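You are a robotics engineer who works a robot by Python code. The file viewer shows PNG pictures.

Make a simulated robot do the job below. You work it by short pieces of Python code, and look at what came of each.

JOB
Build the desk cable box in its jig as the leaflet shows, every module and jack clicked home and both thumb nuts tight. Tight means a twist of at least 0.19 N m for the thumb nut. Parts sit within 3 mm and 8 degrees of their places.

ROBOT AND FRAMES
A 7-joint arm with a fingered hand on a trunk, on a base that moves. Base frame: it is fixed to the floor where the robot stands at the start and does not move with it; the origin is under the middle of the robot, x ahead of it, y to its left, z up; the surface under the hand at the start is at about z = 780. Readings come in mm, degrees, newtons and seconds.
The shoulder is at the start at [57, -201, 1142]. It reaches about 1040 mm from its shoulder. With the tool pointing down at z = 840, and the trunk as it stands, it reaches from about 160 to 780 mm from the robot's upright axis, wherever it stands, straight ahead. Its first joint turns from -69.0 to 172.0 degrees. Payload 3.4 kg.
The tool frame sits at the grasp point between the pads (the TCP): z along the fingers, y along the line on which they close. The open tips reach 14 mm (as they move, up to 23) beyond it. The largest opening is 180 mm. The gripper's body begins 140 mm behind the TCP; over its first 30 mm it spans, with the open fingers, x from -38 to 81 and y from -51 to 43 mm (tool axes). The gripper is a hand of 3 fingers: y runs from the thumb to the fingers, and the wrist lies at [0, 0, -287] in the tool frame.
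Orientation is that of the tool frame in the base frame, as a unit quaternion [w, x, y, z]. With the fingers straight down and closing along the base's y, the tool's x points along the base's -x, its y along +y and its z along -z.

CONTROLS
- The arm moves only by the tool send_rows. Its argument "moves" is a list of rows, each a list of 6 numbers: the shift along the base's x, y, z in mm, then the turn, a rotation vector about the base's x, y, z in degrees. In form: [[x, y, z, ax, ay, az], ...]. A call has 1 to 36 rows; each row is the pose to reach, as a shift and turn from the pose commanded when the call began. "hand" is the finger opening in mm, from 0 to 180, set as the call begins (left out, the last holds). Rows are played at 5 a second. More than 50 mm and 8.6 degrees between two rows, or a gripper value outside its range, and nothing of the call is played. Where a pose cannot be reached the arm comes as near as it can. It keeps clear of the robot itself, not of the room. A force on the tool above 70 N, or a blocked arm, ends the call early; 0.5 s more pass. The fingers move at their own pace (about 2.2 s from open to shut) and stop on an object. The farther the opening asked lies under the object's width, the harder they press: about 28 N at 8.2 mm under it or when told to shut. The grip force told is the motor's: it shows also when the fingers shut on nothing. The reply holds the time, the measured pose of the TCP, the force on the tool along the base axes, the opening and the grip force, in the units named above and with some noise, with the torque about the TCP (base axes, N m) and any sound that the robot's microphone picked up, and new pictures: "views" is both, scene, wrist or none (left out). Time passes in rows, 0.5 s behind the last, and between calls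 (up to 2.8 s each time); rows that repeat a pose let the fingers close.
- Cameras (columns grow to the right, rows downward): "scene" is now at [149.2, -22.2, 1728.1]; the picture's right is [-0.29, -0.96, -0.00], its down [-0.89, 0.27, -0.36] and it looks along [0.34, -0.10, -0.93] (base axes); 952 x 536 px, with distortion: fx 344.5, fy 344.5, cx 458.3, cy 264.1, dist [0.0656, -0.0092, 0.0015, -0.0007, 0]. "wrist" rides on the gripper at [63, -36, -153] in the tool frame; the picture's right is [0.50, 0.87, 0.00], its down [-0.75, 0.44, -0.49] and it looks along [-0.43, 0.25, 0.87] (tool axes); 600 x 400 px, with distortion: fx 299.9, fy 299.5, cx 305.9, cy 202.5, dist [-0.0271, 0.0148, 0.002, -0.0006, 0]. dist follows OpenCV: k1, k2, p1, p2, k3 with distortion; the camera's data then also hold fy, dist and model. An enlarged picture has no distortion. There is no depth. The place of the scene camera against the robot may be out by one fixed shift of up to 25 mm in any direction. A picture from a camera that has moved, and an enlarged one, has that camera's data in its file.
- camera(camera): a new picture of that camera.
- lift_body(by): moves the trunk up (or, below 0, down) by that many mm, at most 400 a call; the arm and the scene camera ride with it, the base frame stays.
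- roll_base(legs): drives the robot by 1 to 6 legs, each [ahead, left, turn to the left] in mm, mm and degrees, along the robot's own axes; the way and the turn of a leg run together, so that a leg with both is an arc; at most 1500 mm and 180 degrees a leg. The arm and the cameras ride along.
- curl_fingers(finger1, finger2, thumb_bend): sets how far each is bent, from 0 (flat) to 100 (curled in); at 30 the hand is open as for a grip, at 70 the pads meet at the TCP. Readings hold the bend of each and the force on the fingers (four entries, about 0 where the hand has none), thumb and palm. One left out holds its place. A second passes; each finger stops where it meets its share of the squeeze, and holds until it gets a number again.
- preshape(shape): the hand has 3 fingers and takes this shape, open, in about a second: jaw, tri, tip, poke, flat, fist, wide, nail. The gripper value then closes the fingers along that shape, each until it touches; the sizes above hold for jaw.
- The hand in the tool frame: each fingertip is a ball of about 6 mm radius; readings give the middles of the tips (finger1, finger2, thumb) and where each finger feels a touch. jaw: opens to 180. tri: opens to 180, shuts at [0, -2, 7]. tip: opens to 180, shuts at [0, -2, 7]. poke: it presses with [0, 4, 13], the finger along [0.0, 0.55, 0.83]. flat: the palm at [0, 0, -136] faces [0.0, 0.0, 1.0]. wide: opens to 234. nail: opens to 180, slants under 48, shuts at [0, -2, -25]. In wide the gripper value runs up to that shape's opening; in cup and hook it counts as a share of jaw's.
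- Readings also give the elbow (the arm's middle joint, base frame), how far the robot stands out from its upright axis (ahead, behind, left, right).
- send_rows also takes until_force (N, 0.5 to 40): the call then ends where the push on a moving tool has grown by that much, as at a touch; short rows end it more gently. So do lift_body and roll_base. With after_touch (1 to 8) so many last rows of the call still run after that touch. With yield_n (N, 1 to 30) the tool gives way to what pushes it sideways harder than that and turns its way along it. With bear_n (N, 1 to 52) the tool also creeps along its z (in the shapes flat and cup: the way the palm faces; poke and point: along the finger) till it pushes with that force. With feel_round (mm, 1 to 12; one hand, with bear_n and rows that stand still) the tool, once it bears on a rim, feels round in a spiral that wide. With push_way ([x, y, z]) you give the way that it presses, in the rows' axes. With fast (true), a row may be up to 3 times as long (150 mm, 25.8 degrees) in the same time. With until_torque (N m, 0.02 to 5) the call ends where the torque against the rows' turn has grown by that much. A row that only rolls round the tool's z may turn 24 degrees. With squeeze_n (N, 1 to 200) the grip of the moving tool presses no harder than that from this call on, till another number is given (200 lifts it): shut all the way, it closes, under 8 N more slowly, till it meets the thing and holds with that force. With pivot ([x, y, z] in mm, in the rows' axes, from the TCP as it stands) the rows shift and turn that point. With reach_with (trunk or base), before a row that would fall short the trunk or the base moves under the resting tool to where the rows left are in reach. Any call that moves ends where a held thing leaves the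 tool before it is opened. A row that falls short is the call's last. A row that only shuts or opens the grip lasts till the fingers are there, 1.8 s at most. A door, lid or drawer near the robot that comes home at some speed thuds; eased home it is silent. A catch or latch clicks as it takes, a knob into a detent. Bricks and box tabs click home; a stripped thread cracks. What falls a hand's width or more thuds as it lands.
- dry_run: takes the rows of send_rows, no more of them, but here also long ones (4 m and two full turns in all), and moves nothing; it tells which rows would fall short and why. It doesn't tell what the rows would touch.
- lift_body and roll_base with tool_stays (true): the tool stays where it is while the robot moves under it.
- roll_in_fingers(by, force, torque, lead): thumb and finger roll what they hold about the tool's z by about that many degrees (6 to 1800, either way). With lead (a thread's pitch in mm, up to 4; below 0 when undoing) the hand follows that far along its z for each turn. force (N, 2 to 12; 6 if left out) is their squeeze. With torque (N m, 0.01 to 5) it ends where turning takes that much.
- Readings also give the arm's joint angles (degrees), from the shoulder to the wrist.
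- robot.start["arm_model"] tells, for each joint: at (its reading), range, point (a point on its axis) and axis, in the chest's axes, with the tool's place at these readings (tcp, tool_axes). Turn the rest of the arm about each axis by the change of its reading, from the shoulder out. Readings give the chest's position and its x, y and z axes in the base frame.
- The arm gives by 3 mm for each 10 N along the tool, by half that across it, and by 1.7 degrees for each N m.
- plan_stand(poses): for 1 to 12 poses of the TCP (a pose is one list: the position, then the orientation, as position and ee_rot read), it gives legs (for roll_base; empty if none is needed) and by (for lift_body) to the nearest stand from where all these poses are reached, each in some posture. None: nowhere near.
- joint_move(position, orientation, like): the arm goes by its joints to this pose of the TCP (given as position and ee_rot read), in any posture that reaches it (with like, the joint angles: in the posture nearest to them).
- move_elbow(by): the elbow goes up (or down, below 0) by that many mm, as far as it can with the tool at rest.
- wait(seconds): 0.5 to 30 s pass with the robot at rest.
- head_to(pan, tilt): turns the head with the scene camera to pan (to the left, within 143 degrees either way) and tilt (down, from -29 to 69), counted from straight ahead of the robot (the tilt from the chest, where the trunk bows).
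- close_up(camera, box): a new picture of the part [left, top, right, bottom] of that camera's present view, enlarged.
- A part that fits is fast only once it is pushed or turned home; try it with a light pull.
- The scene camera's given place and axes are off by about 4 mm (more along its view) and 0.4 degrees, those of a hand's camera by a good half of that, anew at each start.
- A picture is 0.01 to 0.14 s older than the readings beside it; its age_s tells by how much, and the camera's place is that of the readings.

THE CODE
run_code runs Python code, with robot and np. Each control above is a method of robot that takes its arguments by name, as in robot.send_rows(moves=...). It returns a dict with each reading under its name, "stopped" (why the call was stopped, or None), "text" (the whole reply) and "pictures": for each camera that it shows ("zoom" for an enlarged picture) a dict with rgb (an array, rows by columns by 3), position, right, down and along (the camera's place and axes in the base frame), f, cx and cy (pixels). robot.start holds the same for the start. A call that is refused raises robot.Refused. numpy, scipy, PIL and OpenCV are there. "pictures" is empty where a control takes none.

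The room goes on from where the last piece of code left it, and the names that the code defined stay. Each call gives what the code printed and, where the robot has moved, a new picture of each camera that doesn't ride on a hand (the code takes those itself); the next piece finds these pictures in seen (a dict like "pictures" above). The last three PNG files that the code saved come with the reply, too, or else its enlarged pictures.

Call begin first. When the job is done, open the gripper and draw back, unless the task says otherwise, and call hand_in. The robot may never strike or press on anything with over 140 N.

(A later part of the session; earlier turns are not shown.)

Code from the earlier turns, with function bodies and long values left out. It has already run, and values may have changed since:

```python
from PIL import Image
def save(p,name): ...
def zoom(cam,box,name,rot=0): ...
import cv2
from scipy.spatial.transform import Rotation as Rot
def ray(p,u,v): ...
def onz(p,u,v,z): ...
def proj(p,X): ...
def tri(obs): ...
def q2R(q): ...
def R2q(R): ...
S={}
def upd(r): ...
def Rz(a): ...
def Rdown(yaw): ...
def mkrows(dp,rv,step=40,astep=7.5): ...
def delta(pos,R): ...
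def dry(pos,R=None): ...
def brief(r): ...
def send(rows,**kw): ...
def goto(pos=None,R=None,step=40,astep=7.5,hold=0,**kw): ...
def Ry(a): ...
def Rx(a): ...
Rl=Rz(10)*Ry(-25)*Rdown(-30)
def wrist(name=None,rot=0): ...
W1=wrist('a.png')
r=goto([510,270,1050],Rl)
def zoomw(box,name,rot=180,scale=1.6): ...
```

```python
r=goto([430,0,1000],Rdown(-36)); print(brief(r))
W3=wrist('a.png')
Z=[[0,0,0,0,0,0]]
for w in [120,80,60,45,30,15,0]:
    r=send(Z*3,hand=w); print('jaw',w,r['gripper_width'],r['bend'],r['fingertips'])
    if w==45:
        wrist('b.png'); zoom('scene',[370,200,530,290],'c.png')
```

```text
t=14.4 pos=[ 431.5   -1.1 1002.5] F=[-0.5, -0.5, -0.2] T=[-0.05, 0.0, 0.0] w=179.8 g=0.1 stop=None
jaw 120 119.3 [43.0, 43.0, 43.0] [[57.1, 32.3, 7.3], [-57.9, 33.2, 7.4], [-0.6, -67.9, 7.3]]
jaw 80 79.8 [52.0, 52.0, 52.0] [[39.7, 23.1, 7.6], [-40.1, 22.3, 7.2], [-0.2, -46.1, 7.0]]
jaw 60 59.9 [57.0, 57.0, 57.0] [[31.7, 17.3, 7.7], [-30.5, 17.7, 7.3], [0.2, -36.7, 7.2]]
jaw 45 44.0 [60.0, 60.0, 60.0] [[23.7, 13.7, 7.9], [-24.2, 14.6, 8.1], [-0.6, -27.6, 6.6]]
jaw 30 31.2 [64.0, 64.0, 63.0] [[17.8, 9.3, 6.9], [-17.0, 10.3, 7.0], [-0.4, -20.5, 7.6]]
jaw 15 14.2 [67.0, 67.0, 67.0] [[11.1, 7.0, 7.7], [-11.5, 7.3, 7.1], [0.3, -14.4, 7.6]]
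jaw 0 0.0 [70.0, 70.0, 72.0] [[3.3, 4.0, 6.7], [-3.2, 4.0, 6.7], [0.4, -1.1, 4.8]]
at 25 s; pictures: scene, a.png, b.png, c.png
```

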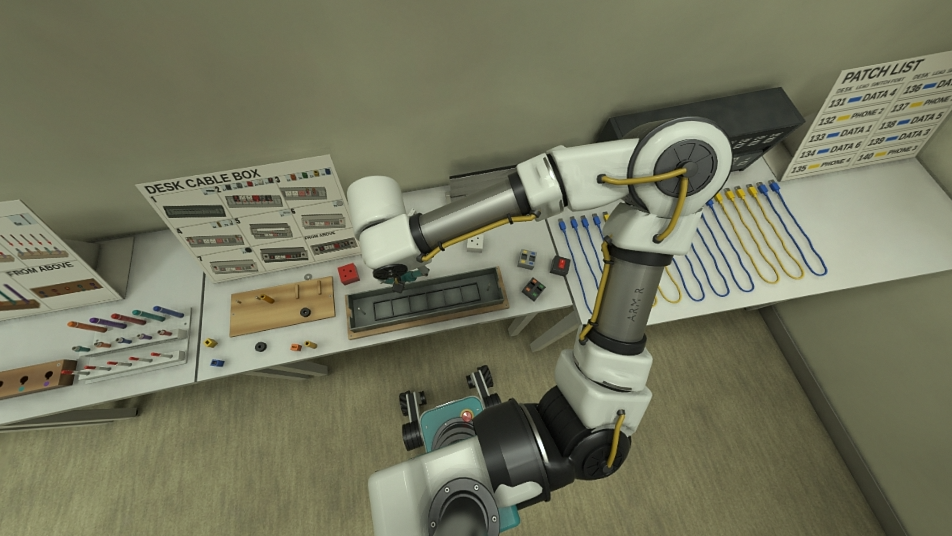

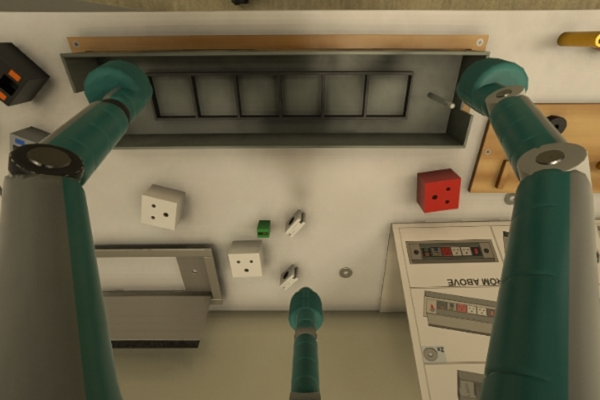

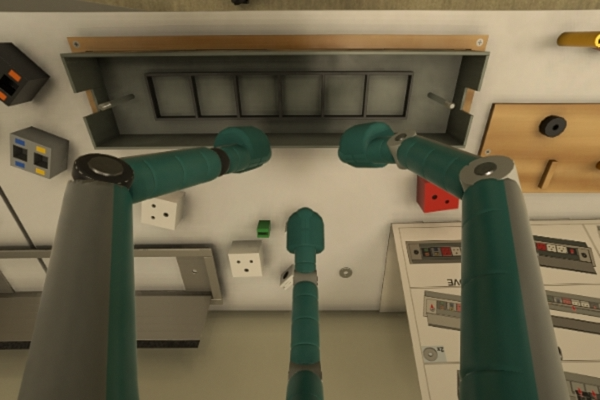

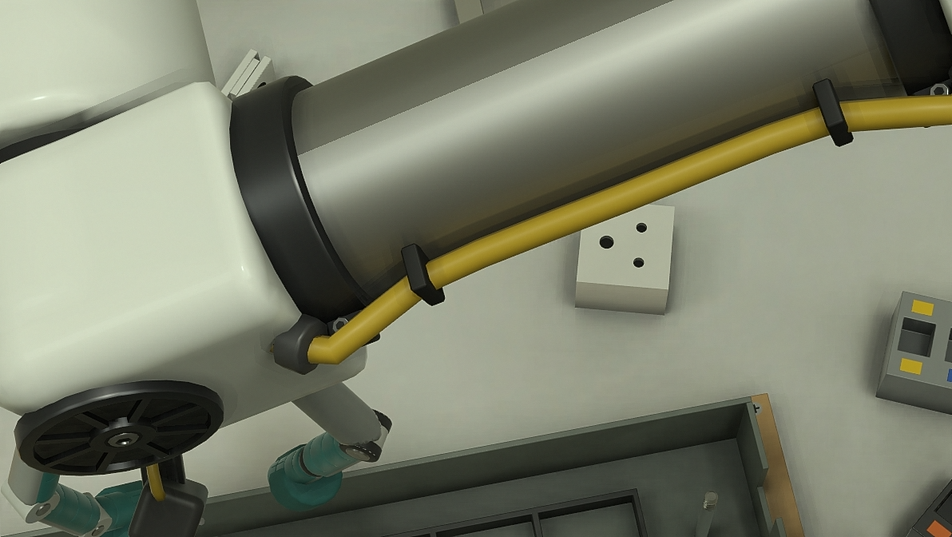

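```python
for sh in ['tri','tip','nail']:
    r=upd(robot.preshape(shape=sh))
    for w in [60,45,30,15,5]:
        r=send(Z*1,hand=w); print(sh,w,r['gripper_width'],r['bend'],r['fingertips'])
    if sh=='nail':
        r=send(Z*1,hand=25); wrist('a.png')
r=upd(robot.preshape(shape='jaw'))
r=send(Z,hand=45)
Rs=Rx(75)*Rdown(0)
print(Rs.apply([0,0,1]))
print(dry([400,150,1250],Rs))
```

```text
tri 60 59.4 [57.0, 57.0, 57.0] [[31.5, 17.4, 6.8], [-30.9, 18.4, 7.1], [0.4, -35.6, 7.4]]
tri 45 42.6 [62.0, 63.0, 60.0] [[20.9, 11.3, 6.2], [-21.5, 11.8, 5.4], [-0.6, -25.0, 6.2]]
tri 30 30.1 [64.0, 64.0, 63.0] [[17.2, 9.6, 6.5], [-16.8, 10.2, 5.3], [0.4, -20.9, 6.9]]
tri 15 11.9 [70.0, 70.0, 68.0] [[5.0, 2.4, 5.1], [-6.0, 2.6, 4.3], [0.2, -6.8, 5.6]]
tri 5 4.4 [69.0, 69.0, 69.0] [[7.2, 4.3, 8.0], [-8.3, 4.1, 6.7], [-0.1, -9.1, 6.7]]
tip 60 59.2 [57.0, 57.0, 56.0] [[30.7, 18.3, 7.6], [-31.7, 18.2, 7.9], [-0.1, -36.1, 7.4]]
tip 45 46.0 [60.0, 60.0, 60.0] [[24.8, 14.6, 6.8], [-24.8, 13.5, 6.5], [-0.3, -29.2, 6.6]]
tip 30 30.9 [63.0, 64.0, 63.0] [[17.7, 10.4, 7.0], [-18.4, 10.9, 6.7], [-0.4, -22.4, 7.5]]
tip 15 11.5 [68.0, 68.0, 67.0] [[9.0, 4.8, 6.9], [-8.6, 5.0, 7.4], [-0.1, -10.6, 6.3]]
tip 5 6.1 [70.0, 70.0, 68.0] [[4.9, 2.8, 5.7], [-5.3, 3.4, 6.1], [-0.1, -7.0, 6.2]]
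nail 60 60.7 [65.0, 65.0, 48.0] [[18.4, 10.8, -8.3], [-20.2, 11.9, -9.9], [0.6, -27.2, -10.9]]
nail 45 45.5 [64.0, 64.0, 48.0] [[24.6, 15.8, -25.1], [-24.8, 15.1, -24.8], [0.4, -28.8, -24.4]]
nail 30 30.5 [69.0, 70.0, 48.0] [[18.8, 10.8, -24.8], [-17.7, 10.4, -25.7], [0.1, -20.6, -24.9]]
nail 15 14.7 [72.0, 72.0, 48.0] [[12.1, 7.2, -25.1], [-11.8, 7.1, -24.8], [-0.7, -14.7, -24.9]]
nail 5 4.6 [74.0, 74.0, 48.0] [[5.8, 4.3, -25.2], [-7.6, 3.2, -24.8], [0.0, -7.8, -23.7]]
[ 0.    0.97 -0.26]
every row is in reach
at 54 s; pictures: scene, a.png
```

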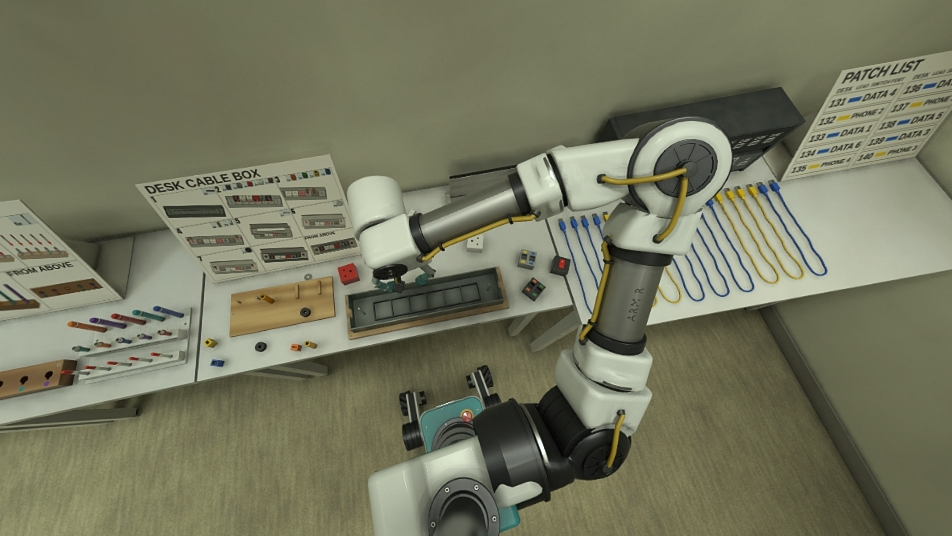

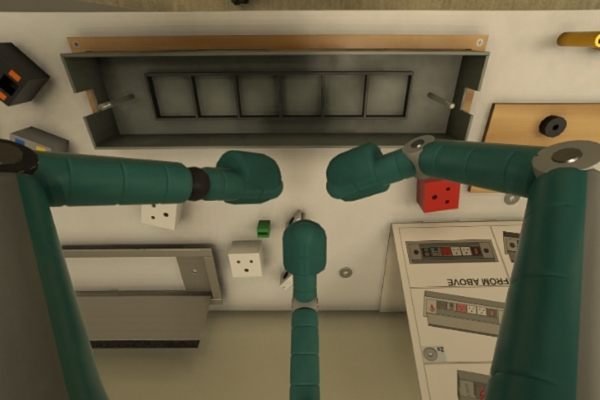

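```python
r=goto([420,40,1150],Rdown(-10)); 
r=goto([380,100,1350],Rx(90)*Rdown(0)); print(brief(r), r['joint angles'])
sc=robot.camera(camera='scene')['pictures']['scene']
c=proj(sc,S['p'])[0]; print(c)
ZH=zoom('scene',[c[0]-60,c[1]-70,c[0]+160,c[1]+70],'a.png')
```

```text
t=58.9 pos=[ 381.9   99.5 1351.1] F=[1.0, 1.3, 0.0] T=[0.04, 0.02, 0.03] w=44.1 g=0.0 stop=None [122.4, 58.0, -71.4, 135.0, 144.0, -17.6, -14.6]
[301.41 231.5 ]
at 59 s; pictures: scene, a.png
```

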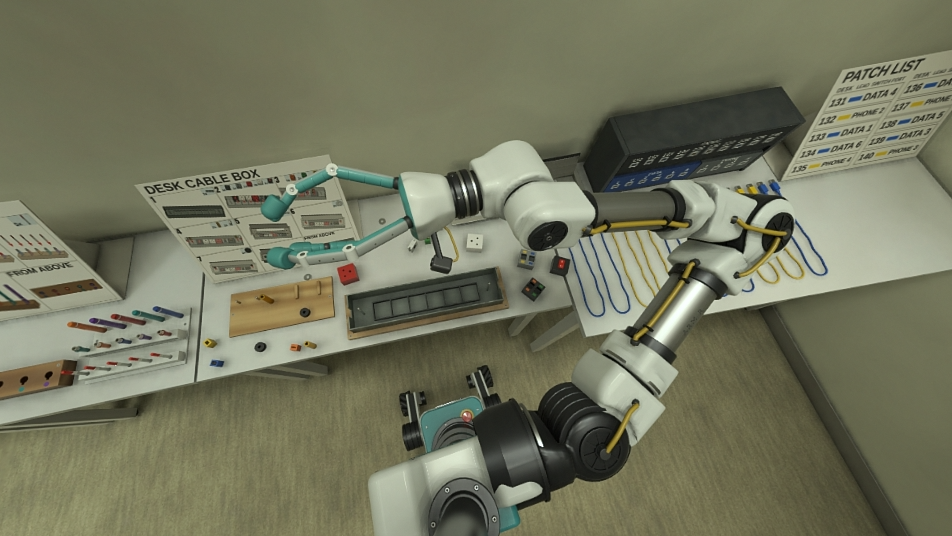

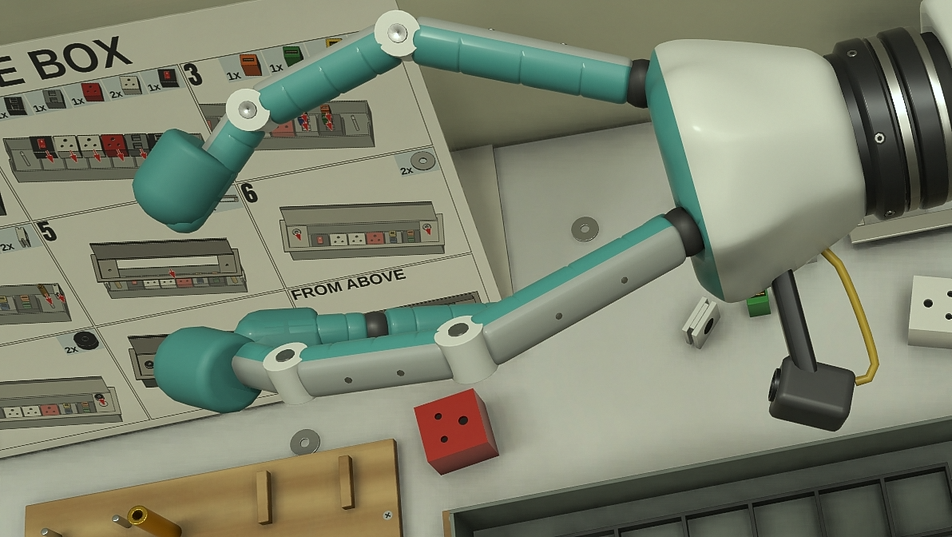

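```python
from PIL import ImageDraw
def tipsW(r=None):
    r=r or S['r']
    return S['p']+S['R'].apply(np.array(r['fingertips']))
def mark(p,pts,im=None,col=(255,0,255),rad=3,sc=1):
    im=im or Image.fromarray(np.asarray(p['rgb']).astype(np.uint8))
    d=ImageDraw.Draw(im)
    for u,v in proj(p,pts)*sc:
        d.ellipse([u-rad,v-rad,u+rad,v+rad],outline=col)
    return im
ims=[]
for sh,w in [('jaw',45),('jaw',14),('nail',25),('poke',None)]:
    r=upd(robot.preshape(shape=sh))
    if w is not None: r=send(Z*4,hand=w)
    else: r=send(Z*4)
    print(sh,w,r['fingertips'])
    p=robot.close_up(camera='scene',box=[245,150,405,290])['pictures']['zoom']
    im=mark(p,tipsW())
    im=mark(p,[S['p']+S['R'].apply([0,0,z]) for z in (-40,-30,-20,-10,0,10,20)],im,(255,255,0),1)
    ims.append(im.crop((150,0,800,536)))
out=Image.new('RGB',(1300,1072))
for i,im in enumerate(ims): out.paste(im,(650*(i%2),536*(i//2)))
out.save('a.png'); print(p['f'],p['position'])
```

```text
jaw 45 [[23.7, 13.9, 6.5], [-25.6, 14.1, 6.4], [0.2, -29.2, 8.6]]
jaw 14 [[11.1, 6.5, 7.2], [-11.0, 7.2, 7.2], [-0.2, -12.6, 7.4]]
nail 25 [[16.0, 8.9, -25.0], [-15.4, 9.0, -24.9], [0.0, -18.5, -25.6]]
poke None [[13.9, 7.9, -46.4], [-14.4, 7.7, -46.2], [-0.3, 0.0, 7.2]]
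1329.4 [ 147.4  -26.9 1727.9]
at 73 s; pictures: scene, a.png
```

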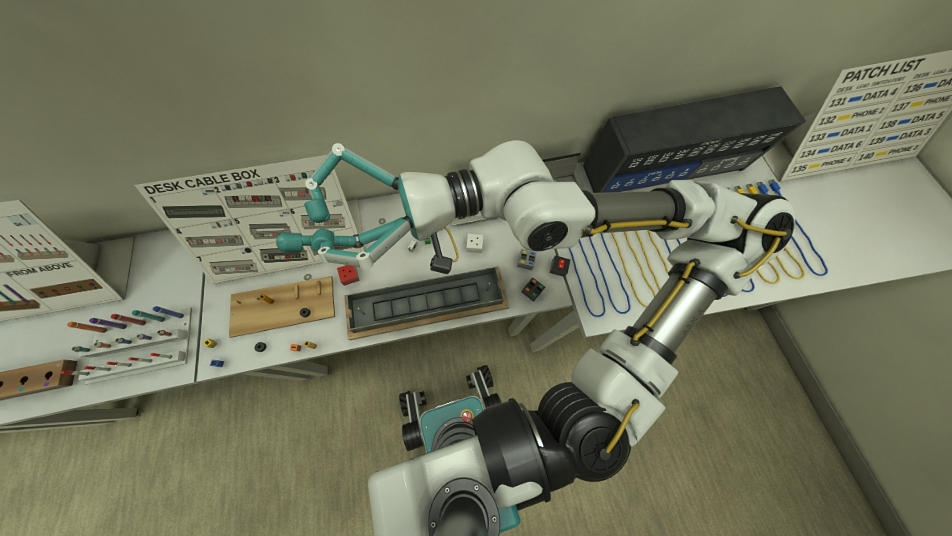

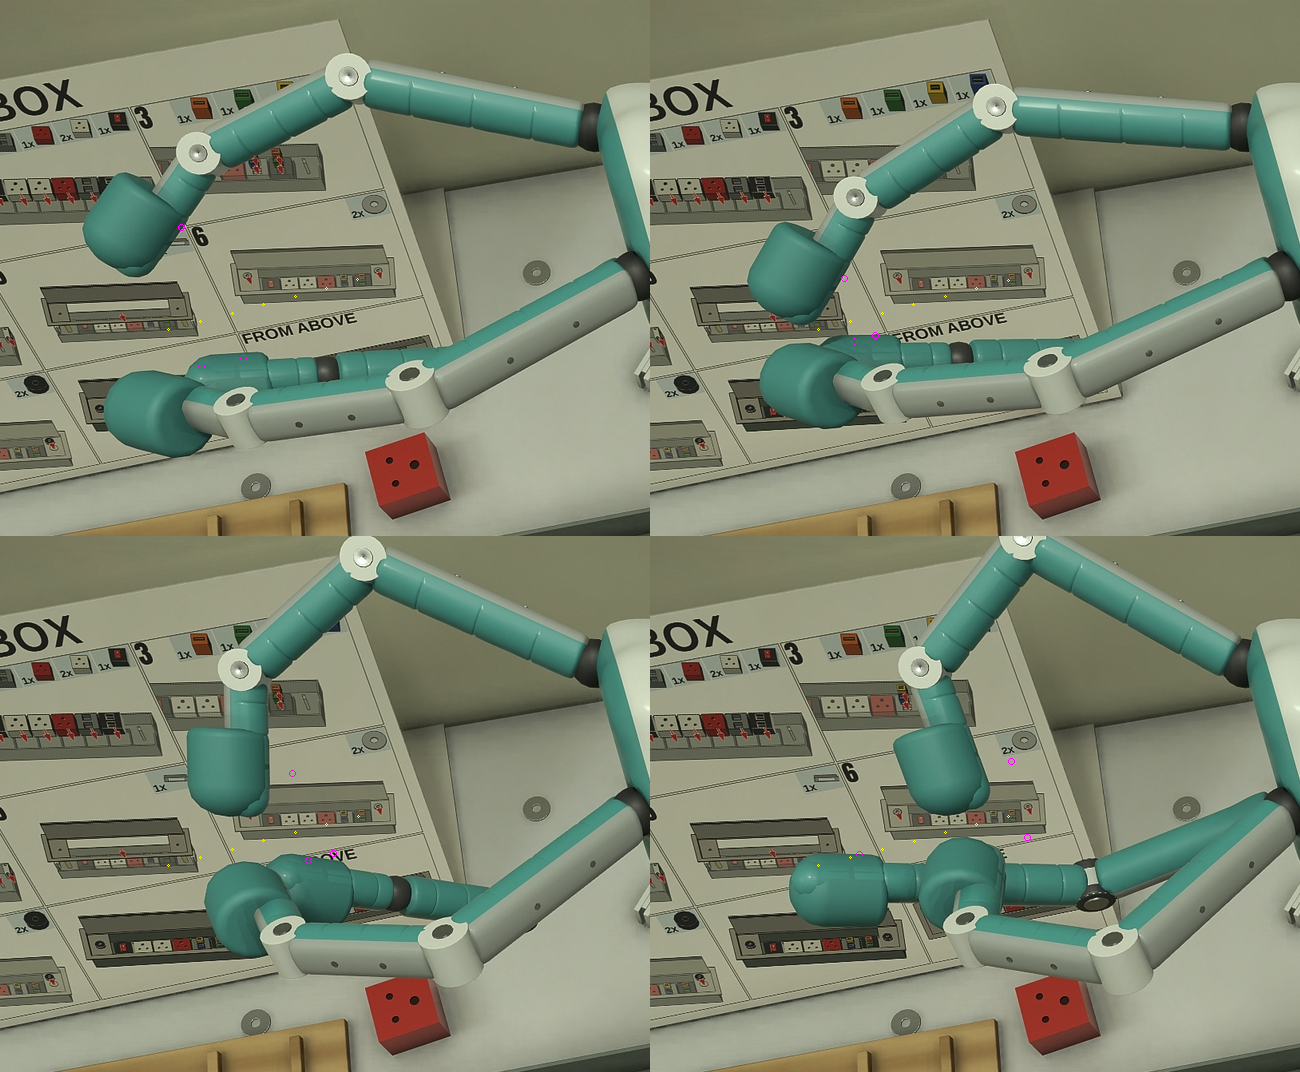

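```python
upd(robot.preshape(shape='jaw'))
r=goto([420,20,1130],Rx(20)*Rdown(-10))
r=goto([540,-100,980],Rdown(-30),hold=2); print(brief(r),r['joint angles']); print(r['text'])
W4=wrist('a.png')
for yaw in [-180,-150,-120,-90,-60,0,30,60,90,120,150]:
    print(yaw,robot.dry_run(moves=mkrows(np.zeros(3),np.array([0,0,yaw+30.]),80,15))['text'].split('\n')[0][:150])
```

```text
t=79.8 pos=[541.2 -98.2 980. ] F=[0.7, 0.3, -0.6] T=[0.01, 0.04, 0.01] w=179.6 g=0.1 stop=None [132.2, 34.7, -111.5, 114.3, 116.0, -79.5, 11.4]
time_s: 79.8
position: [541.2, -98.2, 980.0]
ee_rot: [-0.001, 0.256, 0.967, -0.004]
force: [0.7, 0.3, -0.6]
mean force: [0.28, -0.3, -0.01]
torque: [0.01, 0.04, 0.01]
gripper_width: 179.6
grasp_force: 0.1
shape: jaw
bend: [30.0, 30.0, 30.0]
finger forces: [0.0, 0.0, 0.0, 0.0, 0.0, 0.1]
fingertips: [[82.5, 47.6, 8.4], [-82.8, 48.2, 8.4], [0.5, -95.4, 7.1]]
joint angles: [132.2, 34.7, -111.5, 114.3, 116.0, -79.5, 11.4]
elbow: [332.8, -396.1, 1324.0]
joints allow a turn about the tool's z of: [180.0, -190.0]
trunk travel left (down, up): [-250.0, 292.0]
robot x, y, heading: [0.7, 0.7, -0.1]
stands out: [645.0, 256.0, 239.0, 477.0]
chest position: [40.8, -4.0, 1144.9]
chest axes: [[0.9919, 0.0005, -0.1267], [0.0, 1.0, 0.0035], [0.1267, -0.0035, 0.9919]]
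head pan, tilt: [-17.1, 68.8]
-180 every row is in reach
-150 every row is in reach
-120 every row is in reach
-90 every row is in reach
-60 every row is in reach
0 every row is in reach
30 every row is in reach
60 every row is in reach
90 every row is in reach
120 every row is in reach
150 every row is in reach
at 80 s; pictures: scene, a.png
```

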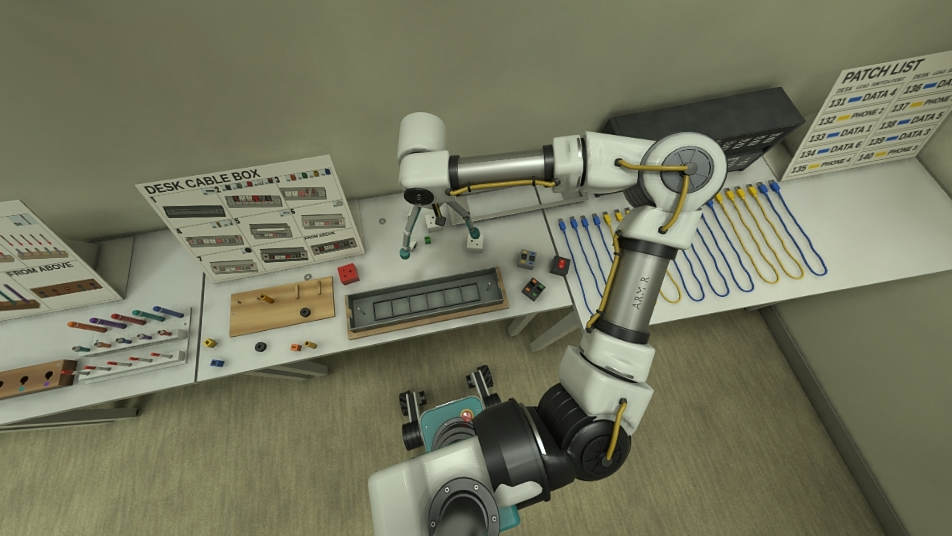

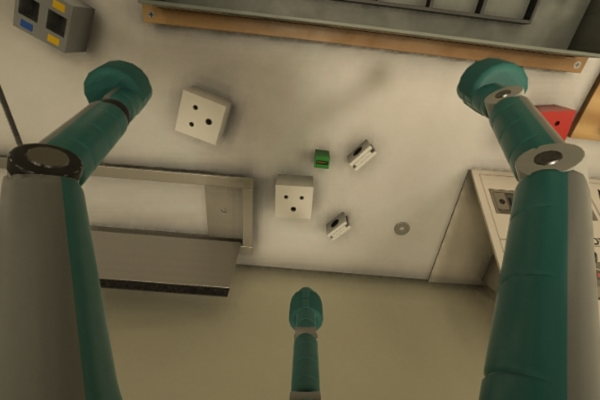

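```python
print(tri([(W4,293,209),(W3,246,269),(W1,296,202)]))
print(tri([(W4,208,122),(W3,165,211),(W1,235,141)]))
print(tri([(W4,401,228),(W3,345,272),(W1,378,217)]))
def zat(X,half=50,cam='wrist',ref=None):
    ref=ref or robot.camera(camera=cam)['pictures'][cam]
    u,v=proj(ref,X)[0]
    H,Wd=ref['rgb'].shape[:2]
    hv=half*H/Wd
    u=min(max(u,half),Wd-half); v=min(max(v,hv),H-hv)
    return robot.close_up(camera=cam,box=[int(round(u-half)),int(round(v-hv)),int(round(u+half)),int(round(v+hv))])['pictures']['zoom']
XA=tri([(W4,293,209),(W3,246,269),(W1,296,202)])[0]
XB=tri([(W4,208,122),(W3,165,211),(W1,235,141)])[0]
pa=zat(XA); pb=zat(XB); save(pa,'a.png'); save(pb,'b.png')
print({k:v for k,v in pa.items() if k!='rgb'})
print({k:v for k,v in pb.items() if k!='rgb'})
print({k:v for k,v in W4.items() if k!='rgb'})
```

```text
(array([ 658.63, -114.01,  810.77]), array([1.22, 0.61, 1.43]))
(array([ 552.27, -207.11,  802.6 ]), array([1.12, 2.06, 2.52]))
(array([708.17,  37.65, 780.  ]), array([1.08, 0.67, 1.72]))
{'position': array([ 468.3,  -98. , 1134.9]), 'right': array([-0.01,  1.  , -0.01]), 'down': array([0.87, 0.01, 0.49]), 'along': array([ 0.49, -0.  , -0.87]), 'f': 1766.4, 'cx': 370.1, 'cy': 162.7, 'age_s': 0.046}
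{'position': array([ 468.3,  -98. , 1134.9]), 'right': array([-0.01,  1.  , -0.01]), 'down': array([0.87, 0.01, 0.49]), 'along': array([ 0.49, -0.  , -0.87]), 'f': 1738.2, 'cx': 865.5, 'cy': 672.1, 'age_s': 0.046}
{'position': array([ 468.3,  -98. , 1134.9]), 'right': array([-0.01,  1.  , -0.01]), 'down': array([0.87, 0.01, 0.49]), 'along': array([ 0.49, -0.  , -0.87]), 'f': 299.9, 'cx': 305.9, 'cy': 202.5, 'fy': 299.5, 'dist': array([-0.03,  0.01,  0.  , -0.  ,  0.  ]), 'model': 'radial', 'age_s': 0.046}
at 80 s; pictures: a.png, b.png
```

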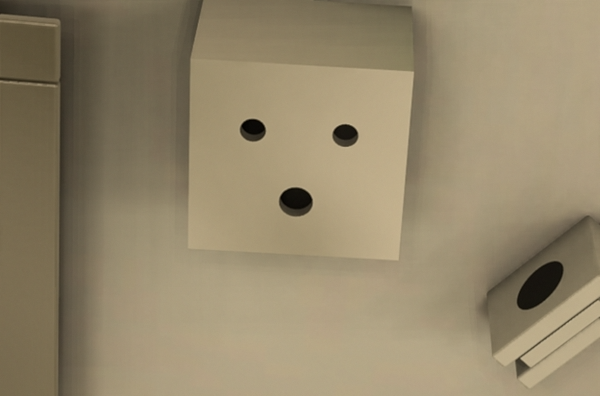

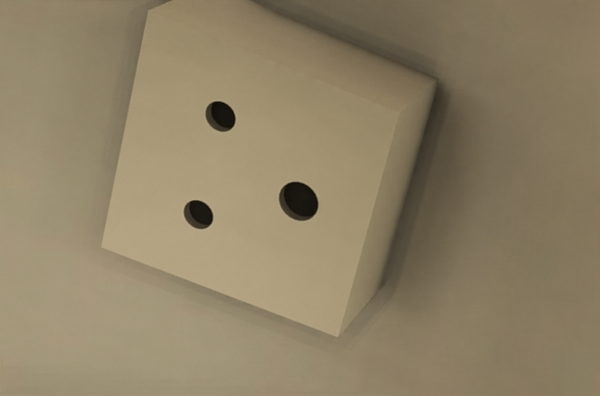

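```python
print('flap top',tri([(W4,229,296),(W3,197,348),(W1,249,265)]))
def blobs(p,thr=0.62,amin=60,amax=6000):
    g=cv2.GaussianBlur(np.asarray(p['rgb']).astype(np.float32).mean(2),(0,0),0.8)
    bg=cv2.morphologyEx(g,cv2.MORPH_CLOSE,cv2.getStructuringElement(cv2.MORPH_ELLIPSE,(91,91)))
    m=((g/bg)<thr).astype(np.uint8)
    cs,_=cv2.findContours(m,cv2.RETR_EXTERNAL,cv2.CHAIN_APPROX_NONE)
    out=[]
    for c in cs:
        a=cv2.contourArea(c)
        if a<amin or a>amax or len(c)<12: continue
        (u,v),(d1,d2),an=cv2.fitEllipse(c)
        if abs(a/(np.pi*d1*d2/4)-1)<0.06 and min(d1,d2)/max(d1,d2)>0.55: out.append((u,v,max(d1,d2)))
    return out
def holes3(p,z=812):
    b=blobs(p); P=[onz(p,u,v,z) for u,v,d in b]
    import itertools
    best=None
    for i,j,k in itertools.permutations(range(len(b)),3):
        if b[i][2]<b[j][2]*1.1 or b[i][2]<b[k][2]*1.1: continue
        a1=P[j]-P[i];a2=P[k]-P[i]
        if np.cross(a1,a2)[2]<0: continue
        e=abs(np.linalg.norm(a1)-np.linalg.norm(a2))+abs(np.linalg.norm(P[j]-P[k])-19)+abs(np.linalg.norm(a1)-19)
        if best is None or e<best[0]: best=(e,[b[i],b[j],b[k]])
    return best
print(holes3(pa),holes3(pb))
CAL=[]
def nopix(p): return {k:v for k,v in p.items() if k!='rgb'}
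def calview():
    r=send(Z*2); ref=wrist()
    for n,X in (('A',XA),('B',XB)):
        u,v=proj(ref,X)[0]
        if not(20<u<580 and 20<v<380): continue
        p=zat(X+[0,0,5],55,ref=ref); h=holes3(p)
        ok=h is not None and h[0]<5
        if ok: CAL.append((n,nopix(p),h[1],S['p'].copy(),S['R']))
        print(n,ok,end=' ')
    print(S['p'])
calview()
for pos,yaw in [([570,-150,940],-30),([600,-190,950],20),([620,-190,970],70),([640,-150,990],120),([570,-140,1060],30),([580,-120,950],-80),([600,-110,970],-130),([630,-140,1000],-175)]:
    dp=np.array(pos)-S['p']
    r=goto(pos,Rdown(yaw))
    if r['stopped']: print(r['text']); break
    calview()
```

```text
flap top (array([ 730.08, -186.57,  887.8 ]), array([0.39, 0.11, 0.45]))
(np.float64(0.4562514629034773), [(295.3854675292969, 201.349853515625, 32.77656173706055), (344.89532470703125, 134.85171508789062, 24.483413696289062), (252.4577178955078, 129.5305938720703, 24.99233627319336)]) (np.float64(0.4809958040976845), [(298.2483825683594, 200.64332580566406, 40.930912017822266), (220.14364624023438, 115.77408599853516, 31.714351654052734), (198.07989501953125, 214.0117645263672, 30.694473266601562)])
A True B True [539.9 -98.2 981. ]
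A True B True [ 571.1 -151.5  940.5]
A True B True [ 600.2 -189.6  948.5]
A True B True [ 620.7 -190.4  970.6]
A True B True [ 638.9 -150.   989.9]
A True B True [ 571.  -139.3 1059.9]
A True B True [ 579.7 -120.4  949.7]
A True B True [ 598.4 -109.8  971. ]
A True B True [ 630.6 -141.7 1000. ]
at 102 s; pictures: scene, 152_zoom.png, 156_zoom.png, 157_zoom.png
```

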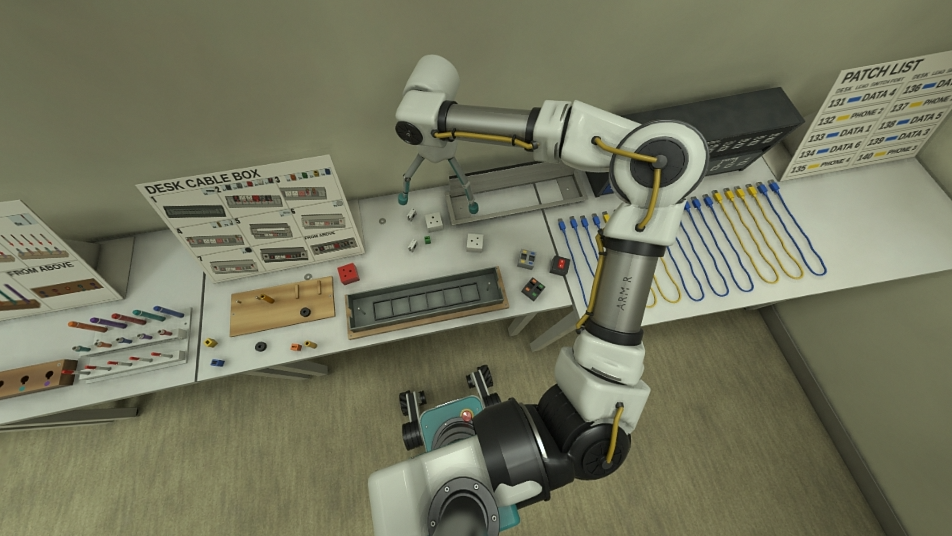

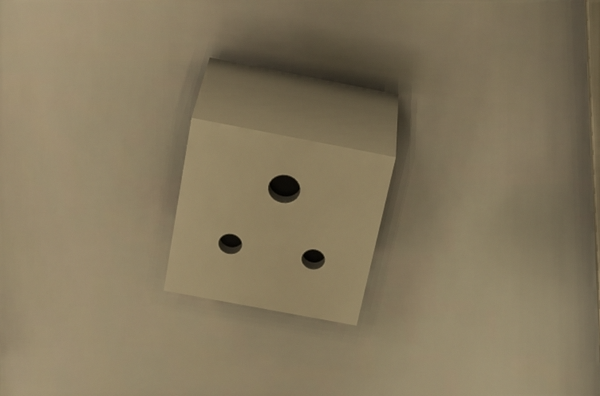

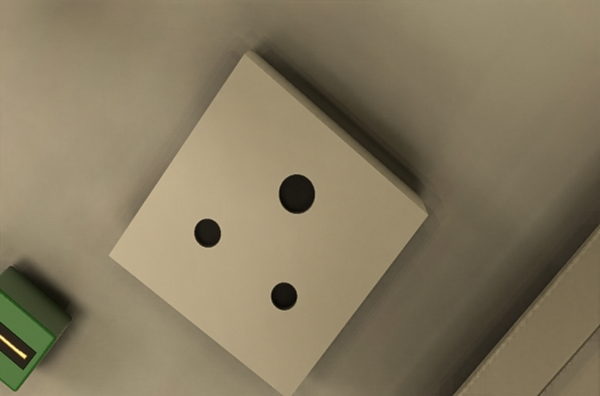

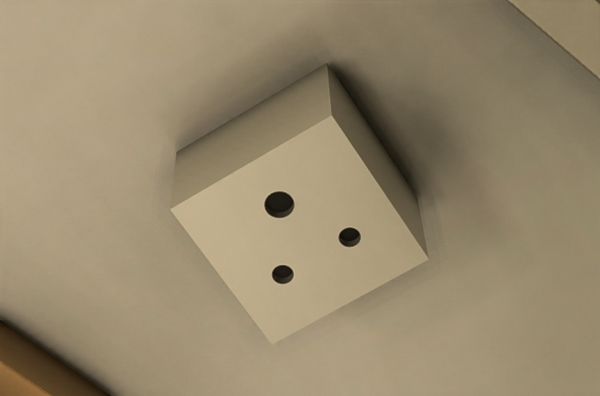

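```python
from scipy.optimize import least_squares
def corr(p,c):
    q=dict(p)
    M=np.stack([p['right'],p['down'],p['along']],1)
    U,_,Vt=np.linalg.svd(M); M=U@Vt
    q['position']=np.array(p['position'])+M@c[:3]
    M2=M@Rot.from_rotvec(c[3:6],degrees=True).as_matrix()
    q['right'],q['down'],q['along']=M2.T
    if len(c)>6:
        q['f']=p['f']*(1+c[6])
        if 'fy' in p: q['fy']=p['fy']*(1+c[6])
    return q
def resid(x,nc):
    c=x[:nc]; P=x[nc:].reshape(2,3,3); out=[]
    for n,p,h,_,_ in CAL:
        q=corr(p,c); X=P[0 if n=='A' else 1]
        d=np.linalg.norm(X[0]-q['position'])
        out.append(((proj(q,X)-np.array(h)[:,:2])*d/p['f']).ravel())
    return np.concatenate(out)
P0=np.array([[XA]*3,[XB]*3]).ravel()
for nc in (6,7):
    s=least_squares(resid,np.r_[np.zeros(nc),P0],args=(nc,))
    print(nc,np.round(s.x[:nc],4).tolist(),np.sqrt(np.mean(s.fun**2))); print(s.x[nc:].reshape(6,3))
    J=s.jac; print('sd',np.sqrt(np.diag(np.linalg.inv(J.T@J)))[:nc]*np.sqrt(np.mean(s.fun**2))*1.7)
    if nc==6: CW=s.x[:6].copy(); HP=s.x[6:].reshape(2,3,3); print(s.fun.reshape(-1,3,2).mean(1).T)
for n,p,h,pos,R in CAL[::2]:
    print(R.inv().apply(p['position']-pos),R.inv().apply(p['along']),R.inv().apply(p['right']))
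print(CAL[0][1]['along'].tolist())
```

```text
6 [3.8175, 10.885, -31.994, -1.1542, -0.9448, 1.6429] 0.5394073867566261
[[ 660.4  -115.47  847.03]
 [ 644.58 -104.32  846.88]
 [ 642.86 -123.56  846.73]
 [ 548.11 -202.04  846.25]
 [ 532.48 -213.36  846.32]
 [ 550.09 -221.27  846.3 ]]
sd [ 1.67 13.76 24.35  0.24  0.3   0.28]
[[ 0.19 -0.56 -0.49 -0.73 -0.11  0.03 -0.21  0.29 -0.34 -0.23 -0.27 -0.04  0.36  0.04  0.56  0.39  0.42  0.75]
 [ 0.33  0.53 -0.55  0.09 -0.73 -0.09  0.48  0.63  0.69  0.54  0.33 -0.18 -1.13 -1.32  1.12  0.02 -0.2  -0.67]]
7 [3.9314, 11.2841, -33.4511, -1.1182, -0.9639, 1.6548, 0.0036] 0.5390126328040026
[[ 660.4  -115.48  847.46]
 [ 644.59 -104.33  847.32]
 [ 642.86 -123.57  847.19]
 [ 548.09 -202.02  846.68]
 [ 532.45 -213.34  846.71]
 [ 550.06 -221.26  846.71]]
sd [ 1.74 13.82 25.06  0.29  0.31  0.28  0.02]
[  62.4   -35.43 -153.29] [-0.43  0.25  0.87] [0.5  0.87 0.  ]
[  63.01  -36.38 -154.37] [-0.43  0.25  0.87] [ 0.5   0.87 -0.  ]
[  64.07  -36.72 -154.35] [-0.43  0.25  0.87] [ 0.5   0.87 -0.  ]
[  64.19  -35.7  -153.3 ] [-0.43  0.24  0.87] [0.5  0.87 0.  ]
[  63.56  -36.87 -153.94] [-0.42  0.24  0.87] [0.5  0.86 0.  ]
[  64.27  -36.93 -154.89] [-0.42  0.24  0.87] [0.5  0.87 0.  ]
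[  61.42  -36.13 -154.52] [-0.43  0.25  0.87] [0.5  0.87 0.  ]
[  63.13  -36.41 -154.15] [-0.42  0.25  0.87] [ 0.5   0.87 -0.  ]
[  63.39  -36.64 -152.98] [-0.43  0.24  0.87] [0.5  0.87 0.  ]
[0.4905, -0.001, -0.8715]
at 102 s; pictures: none, as the robot has not moved
```

```python
L=[]
for i in range(10):
    r=upd(robot.wait(seconds=0.5)); p=zat(XB+[0,0,5],55); h=holes3(p)
    L.append(np.r_[S['p'],(S['R']*Rdown(-175).inv()).as_rotvec(degrees=True),p['position'],np.array(p['along'])*57.3,(h[1][0][0]-p['cx'])/p['f']*57.3,(h[1][0][1]-p['cy'])/p['f']*57.3,r['joint angles']])
L=np.array(L); print(L[:,:14]); print(L.std(0)); print(L[:,14:])
save(p,'a.png')
```

```text
[[ 630.9  -141.5   999.8    -0.23    0.1     0.04  691.2   -98.7  1152.4   -23.28  -16.28  -49.76    0.6    -2.5 ]
 [ 630.9  -141.5   999.7    -0.23    0.1     0.04  691.2   -98.7  1152.4   -23.28  -16.29  -49.76    0.6    -2.49]
 [ 630.9  -141.5   999.8    -0.23    0.1     0.04  691.2   -98.7  1152.4   -23.28  -16.29  -49.76    0.59   -2.49]
 [ 630.9  -141.5   999.8    -0.23    0.1     0.04  691.2   -98.8  1152.4   -23.29  -16.29  -49.76    0.59   -2.5 ]
 [ 630.9  -141.5   999.8    -0.23    0.1     0.04  691.2   -98.8  1152.4   -23.28  -16.29  -49.76    0.6    -2.5 ]
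 [ 630.9  -141.5   999.8    -0.23    0.1     0.04  691.2   -98.7  1152.4   -23.28  -16.29  -49.76    0.6    -2.49]
 [ 630.9  -141.5   999.8    -0.23    0.1     0.04  691.2   -98.7  1152.4   -23.29  -16.29  -49.76    0.6    -2.5 ]
 [ 630.9  -141.5   999.7    -0.23    0.1     0.04  691.2   -98.8  1152.4   -23.29  -16.29  -49.76    0.6    -2.5 ]
 [ 630.9  -141.5   999.8    -0.23    0.1     0.04  691.2   -98.7  1152.4   -23.28  -16.29  -49.76    0.6    -2.49]
 [ 630.9  -141.5   999.8    -0.23    0.1     0.04  691.2   -98.7  1152.4   -23.28  -16.29  -49.76    0.59   -2.5 ]]
[0.   0.   0.04 0.   0.   0.   0.   0.05 0.   0.   0.   0.   0.   0.   0.   0.   0.   0.   0.   0.   0.  ]
[[ 137.1   27.2 -124.8   94.7  124.5  -76.4  137. ]
 [ 137.1   27.2 -124.8   94.7  124.5  -76.4  137. ]
 [ 137.1   27.2 -124.8   94.7  124.5  -76.4  137. ]
 [ 137.1   27.2 -124.8   94.7  124.5  -76.4  137. ]
 [ 137.1   27.2 -124.8   94.7  124.5  -76.4  137. ]
 [ 137.1   27.2 -124.8   94.7  124.5  -76.4  137. ]
 [ 137.1   27.2 -124.8   94.7  124.5  -76.4  137. ]
 [ 137.1   27.2 -124.8   94.7  124.5  -76.4  137. ]
 [ 137.1   27.2 -124.8   94.7  124.5  -76.4  137. ]
 [ 137.1   27.2 -124.8   94.7  124.5  -76.4  137. ]]
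at 107 s; pictures: scene, a.png
```

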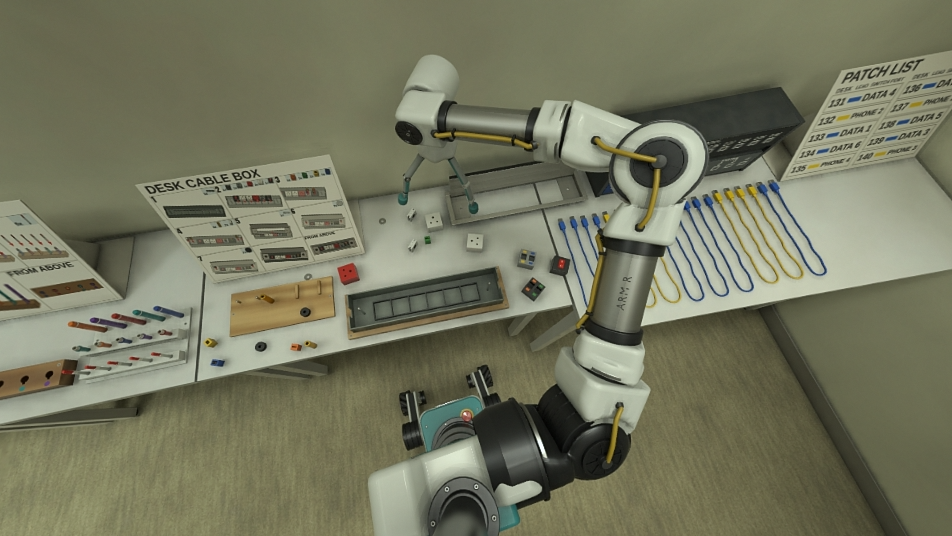

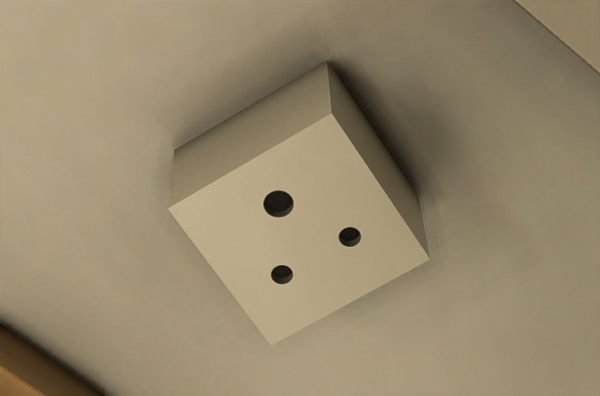

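```python
def settle(t=0.5): return upd(robot.wait(seconds=t))
CAL1=list(CAL); 
def calview():
    settle(0.8); ref=wrist()
    for n,X in (('A',XA),('B',XB)):
        u,v=proj(ref,X)[0]
        if not(20<u<580 and 20<v<380): continue
        p=zat(X+[0,0,5],55,ref=ref); h=holes3(p)
        ok=h is not None and h[0]<5
        if ok: CAL.append((n,nopix(p),h[1],S['p'].copy(),S['R']))
        print(n,ok,end=' ')
    print(S['p'])
XA=np.array([650,-114,808.]);XB=np.array([544,-212,808.])
for pos,R in [([560,-150,1000],Rdown(-100)),([440,-150,980],Rdown(-30)),([500,-260,980],Rdown(-30)),([480,-40,980],Rdown(-30)),([560,-160,930],Ry(25)*Rdown(-30)),([520,-150,930],Ry(-20)*Rdown(-30)),([560,-220,950],Rx(25)*Rdown(-30)),([560,-100,950],Rx(-20)*Rdown(-30)),([540,-160,900],Rdown(-30))]:
    d=dry(pos,R)
    if not d.startswith('every'): print(pos,d[:100]); continue
    r=goto(pos,R)
    if r['stopped']: print(r['text']); break
    calview()
def resid2(x):
    return np.r_[resid(x,6)/0.8,x[:3]/3,x[3:6]/0.4]
for f in (lambda x:resid(x,6),resid2):
    s=least_squares(f,np.r_[np.zeros(6),P0]); e=resid(s.x,6)
    print(np.round(s.x[:6],3).tolist(),np.sqrt(np.mean(e**2))); print(s.x[6:].reshape(6,3)); print(e.reshape(-1,3,2).mean(1).T)
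save(wrist(),'a.png')
```

```text
A True B True [ 561.3 -149.2  999.6]
A True B True [ 439.5 -149.7  980.4]
A True B True [ 500.3 -260.9  979.8]
A True B True [480.2 -38.5 980.7]
A True B True [ 558.4 -160.8  928.2]
A True B True [ 520.  -150.8  932.4]
A True B True [ 560.4 -218.1  949. ]
A True B True [558.2 -99.7 950.1]
A True B True [ 542.4 -160.3  899.9]
[0.54, -0.522, 2.72, -0.128, -0.149, 0.401] 0.6905881028871936
[[ 658.76 -114.45  813.51]
 [ 642.91 -103.89  813.46]
 [ 641.71 -122.87  813.39]
 [ 550.58 -202.48  812.95]
 [ 535.47 -214.07  812.85]
 [ 553.02 -221.41  812.84]]
[[-1.18 -1.72 -0.13 -0.28 -0.01 -0.19 -0.32 -0.35  0.12 -0.23 -0.25 -0.19  0.52  0.25  0.59  0.72  0.47  0.82  1.48  1.19  0.14  0.32 -0.46 -0.24 -0.02 -0.07
   0.32  0.31 -0.07  0.06  0.36  0.15  0.33  0.35 -1.35 -1.29]
 [ 0.3  -0.06 -0.51 -0.35  0.1   0.43  0.95  0.72  1.12  0.9   0.63  0.91 -1.36 -1.29  1.43  1.   -0.61 -0.6   0.1   0.15 -0.35 -0.14 -0.99 -0.88  0.18  0.19
  -0.04 -0.01 -0.12 -0.11 -0.52 -0.36 -1.12 -1.28  0.88  0.67]]
[0.479, -0.428, 2.634, -0.117, -0.137, 0.388] 0.6907675794160336
[[ 658.76 -114.43  813.54]
 [ 642.91 -103.87  813.49]
 [ 641.72 -122.85  813.42]
 [ 550.6  -202.5   812.99]
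 [ 535.48 -214.1   812.89]
 [ 553.04 -221.43  812.88]]
[[-1.17 -1.72 -0.12 -0.26 -0.01 -0.19 -0.33 -0.36  0.12 -0.23 -0.24 -0.18  0.53  0.27  0.59  0.73  0.48  0.83  1.48  1.2   0.11  0.28 -0.5  -0.27 -0.02 -0.09
   0.32  0.3  -0.06  0.07  0.38  0.18  0.33  0.35 -1.34 -1.29]
 [ 0.29 -0.07 -0.52 -0.35  0.1   0.44  0.95  0.72  1.12  0.9   0.65  0.93 -1.37 -1.29  1.43  1.01 -0.62 -0.6   0.12  0.17 -0.35 -0.15 -0.96 -0.85  0.16  0.15
  -0.08 -0.04 -0.1  -0.1  -0.53 -0.36 -1.12 -1.28  0.86  0.66]]
at 131 s; pictures: scene, a.png
```

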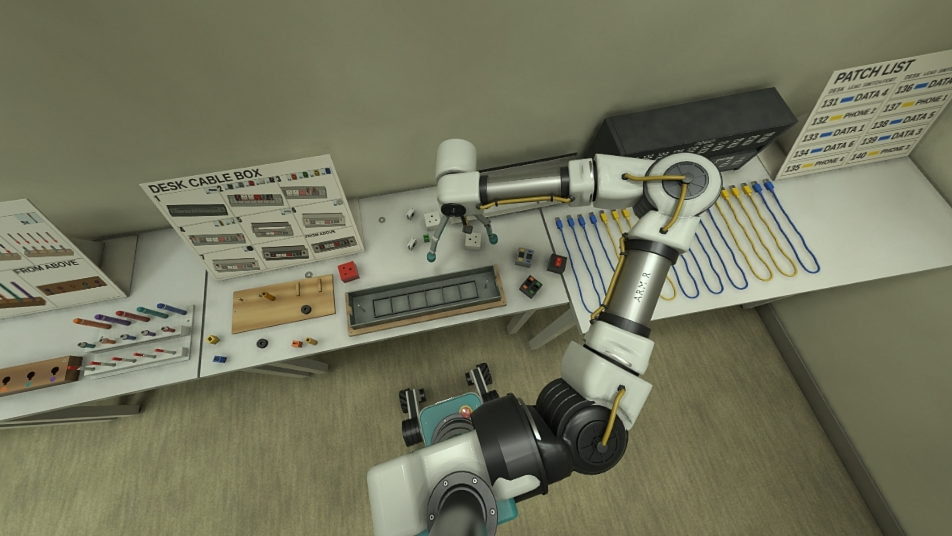

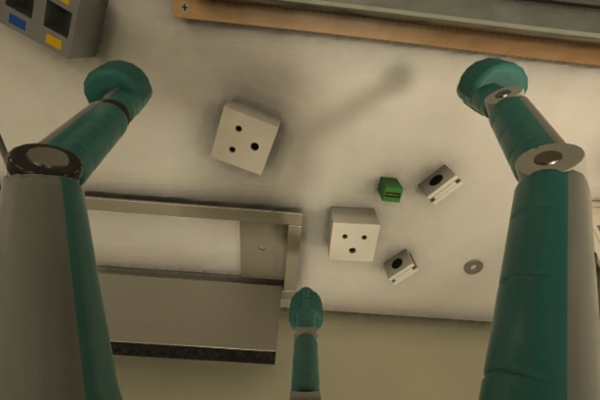

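```python
CW=s.x[:6].copy(); HP=s.x[6:].reshape(2,3,3)
def wrist(name=None,rot=0):
    p=corr(robot.camera(camera='wrist')['pictures']['wrist'],CW)
    if name:
        im=Image.fromarray(np.asarray(p['rgb']).astype(np.uint8))
        if rot: im=im.rotate(rot,expand=True)
        im.save(name)
    return p
def zw(X,half=50,ref=None):
    ref=ref or wrist()
    return corr(zat(X,half,'wrist',ref),CW)
def zbox(box): return corr(robot.close_up(camera='wrist',box=[int(b) for b in box])['pictures']['zoom'],CW)
def img(p,gain=None):
    a=np.asarray(p['rgb']).astype(np.float32)
    if gain: a=255*(a/255)**(1/gain)
    return Image.fromarray(a.clip(0,255).astype(np.uint8))
def ortho(p,c,z,half=(40,60),ppm=8,yaw=0,grid=10,gain=1.4):
    # top view: up = local +x, left = local +y ; local frame at c rotated by yaw
    hx,hy=half; H=int(2*hx*ppm); Wd=int(2*hy*ppm)
    ii,jj=np.mgrid[0:H,0:Wd]
    lx=hx-ii/ppm; ly=hy-jj/ppm
    ca,sa=np.cos(np.radians(yaw)),np.sin(np.radians(yaw))
    X=np.stack([c[0]+ca*lx-sa*ly,c[1]+sa*lx+ca*ly,np.full(lx.shape,float(z))],-1).reshape(-1,3)
    out=np.zeros((H,Wd,3),np.uint8)
    for q in (p if isinstance(p,list) else [p]):
        D=X-q['position']; zc=D@q['along']; x=D@q['right']/zc; y=D@q['down']/zc
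        if q.get('dist') is not None and np.any(q['dist']):
            k1,k2,p1,p2,k3=q['dist']; r2=x*x+y*y; f=1+k1*r2+k2*r2*r2
            x,y=x*f+2*p1*x*y+p2*(r2+2*x*x),y*f+p1*(r2+2*y*y)+2*p2*x*y
        u=(x*q['f']+q['cx']).reshape(H,Wd).astype(np.float32); v=(y*q.get('fy',q['f'])+q['cy']).reshape(H,Wd).astype(np.float32)
        a=cv2.remap(np.asarray(img(q,gain)),u,v,cv2.INTER_CUBIC)
        m=(u>=1)&(v>=1)&(u<q['rgb'].shape[1]-2)&(v<q['rgb'].shape[0]-2)
        out[m]=a[m]
    im=Image.fromarray(out)
    if grid:
        d=ImageDraw.Draw(im,'RGBA')
        for g in range(-int(hx//grid)*grid,int(hx)+1,grid):
            y=(hx-g)*ppm; d.line([0,y,Wd,y],fill=(0,255,255,130 if g==0 else 55)); d.text((2,y-10),str(g),fill=(255,255,0,255))
        for g in range(-int(hy//grid)*grid,int(hy)+1,grid):
            x=(hy-g)*ppm; d.line([x,0,x,H],fill=(0,255,255,130 if g==0 else 55)); d.text((x+2,2),str(g),fill=(255,255,0,255))
    return im
def tile(ims,name,cols=2):
    w=max(i.width for i in ims); h=max(i.height for i in ims); rows=(len(ims)+cols-1)//cols
    o=Image.new('RGB',(w*cols,h*rows))
    for k,i in enumerate(ims): o.paste(i,(w*(k%cols),h*(k//cols)))
    o.save(name)
r=goto([500,-160,960],Rdown(-36)); r=goto([370,-150,930],Rdown(-36)); settle(); print(brief(r))
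T1=wrist('a.png')
T1z=[zbox([150,80,310,187]),zbox([150,170,310,277]),zbox([290,80,450,187]),zbox([290,170,450,277])]
tile([img(T1z[i],1.4) for i in (0,2,1,3)],'b.png')
```

```text
t=134.7 pos=[ 389.8 -155.5  936.6] F=[-0.1, -0.7, 0.3] T=[0.01, 0.02, -0.01] w=179.6 g=0.1 stop=None
at 135 s; pictures: scene, a.png, b.png
```

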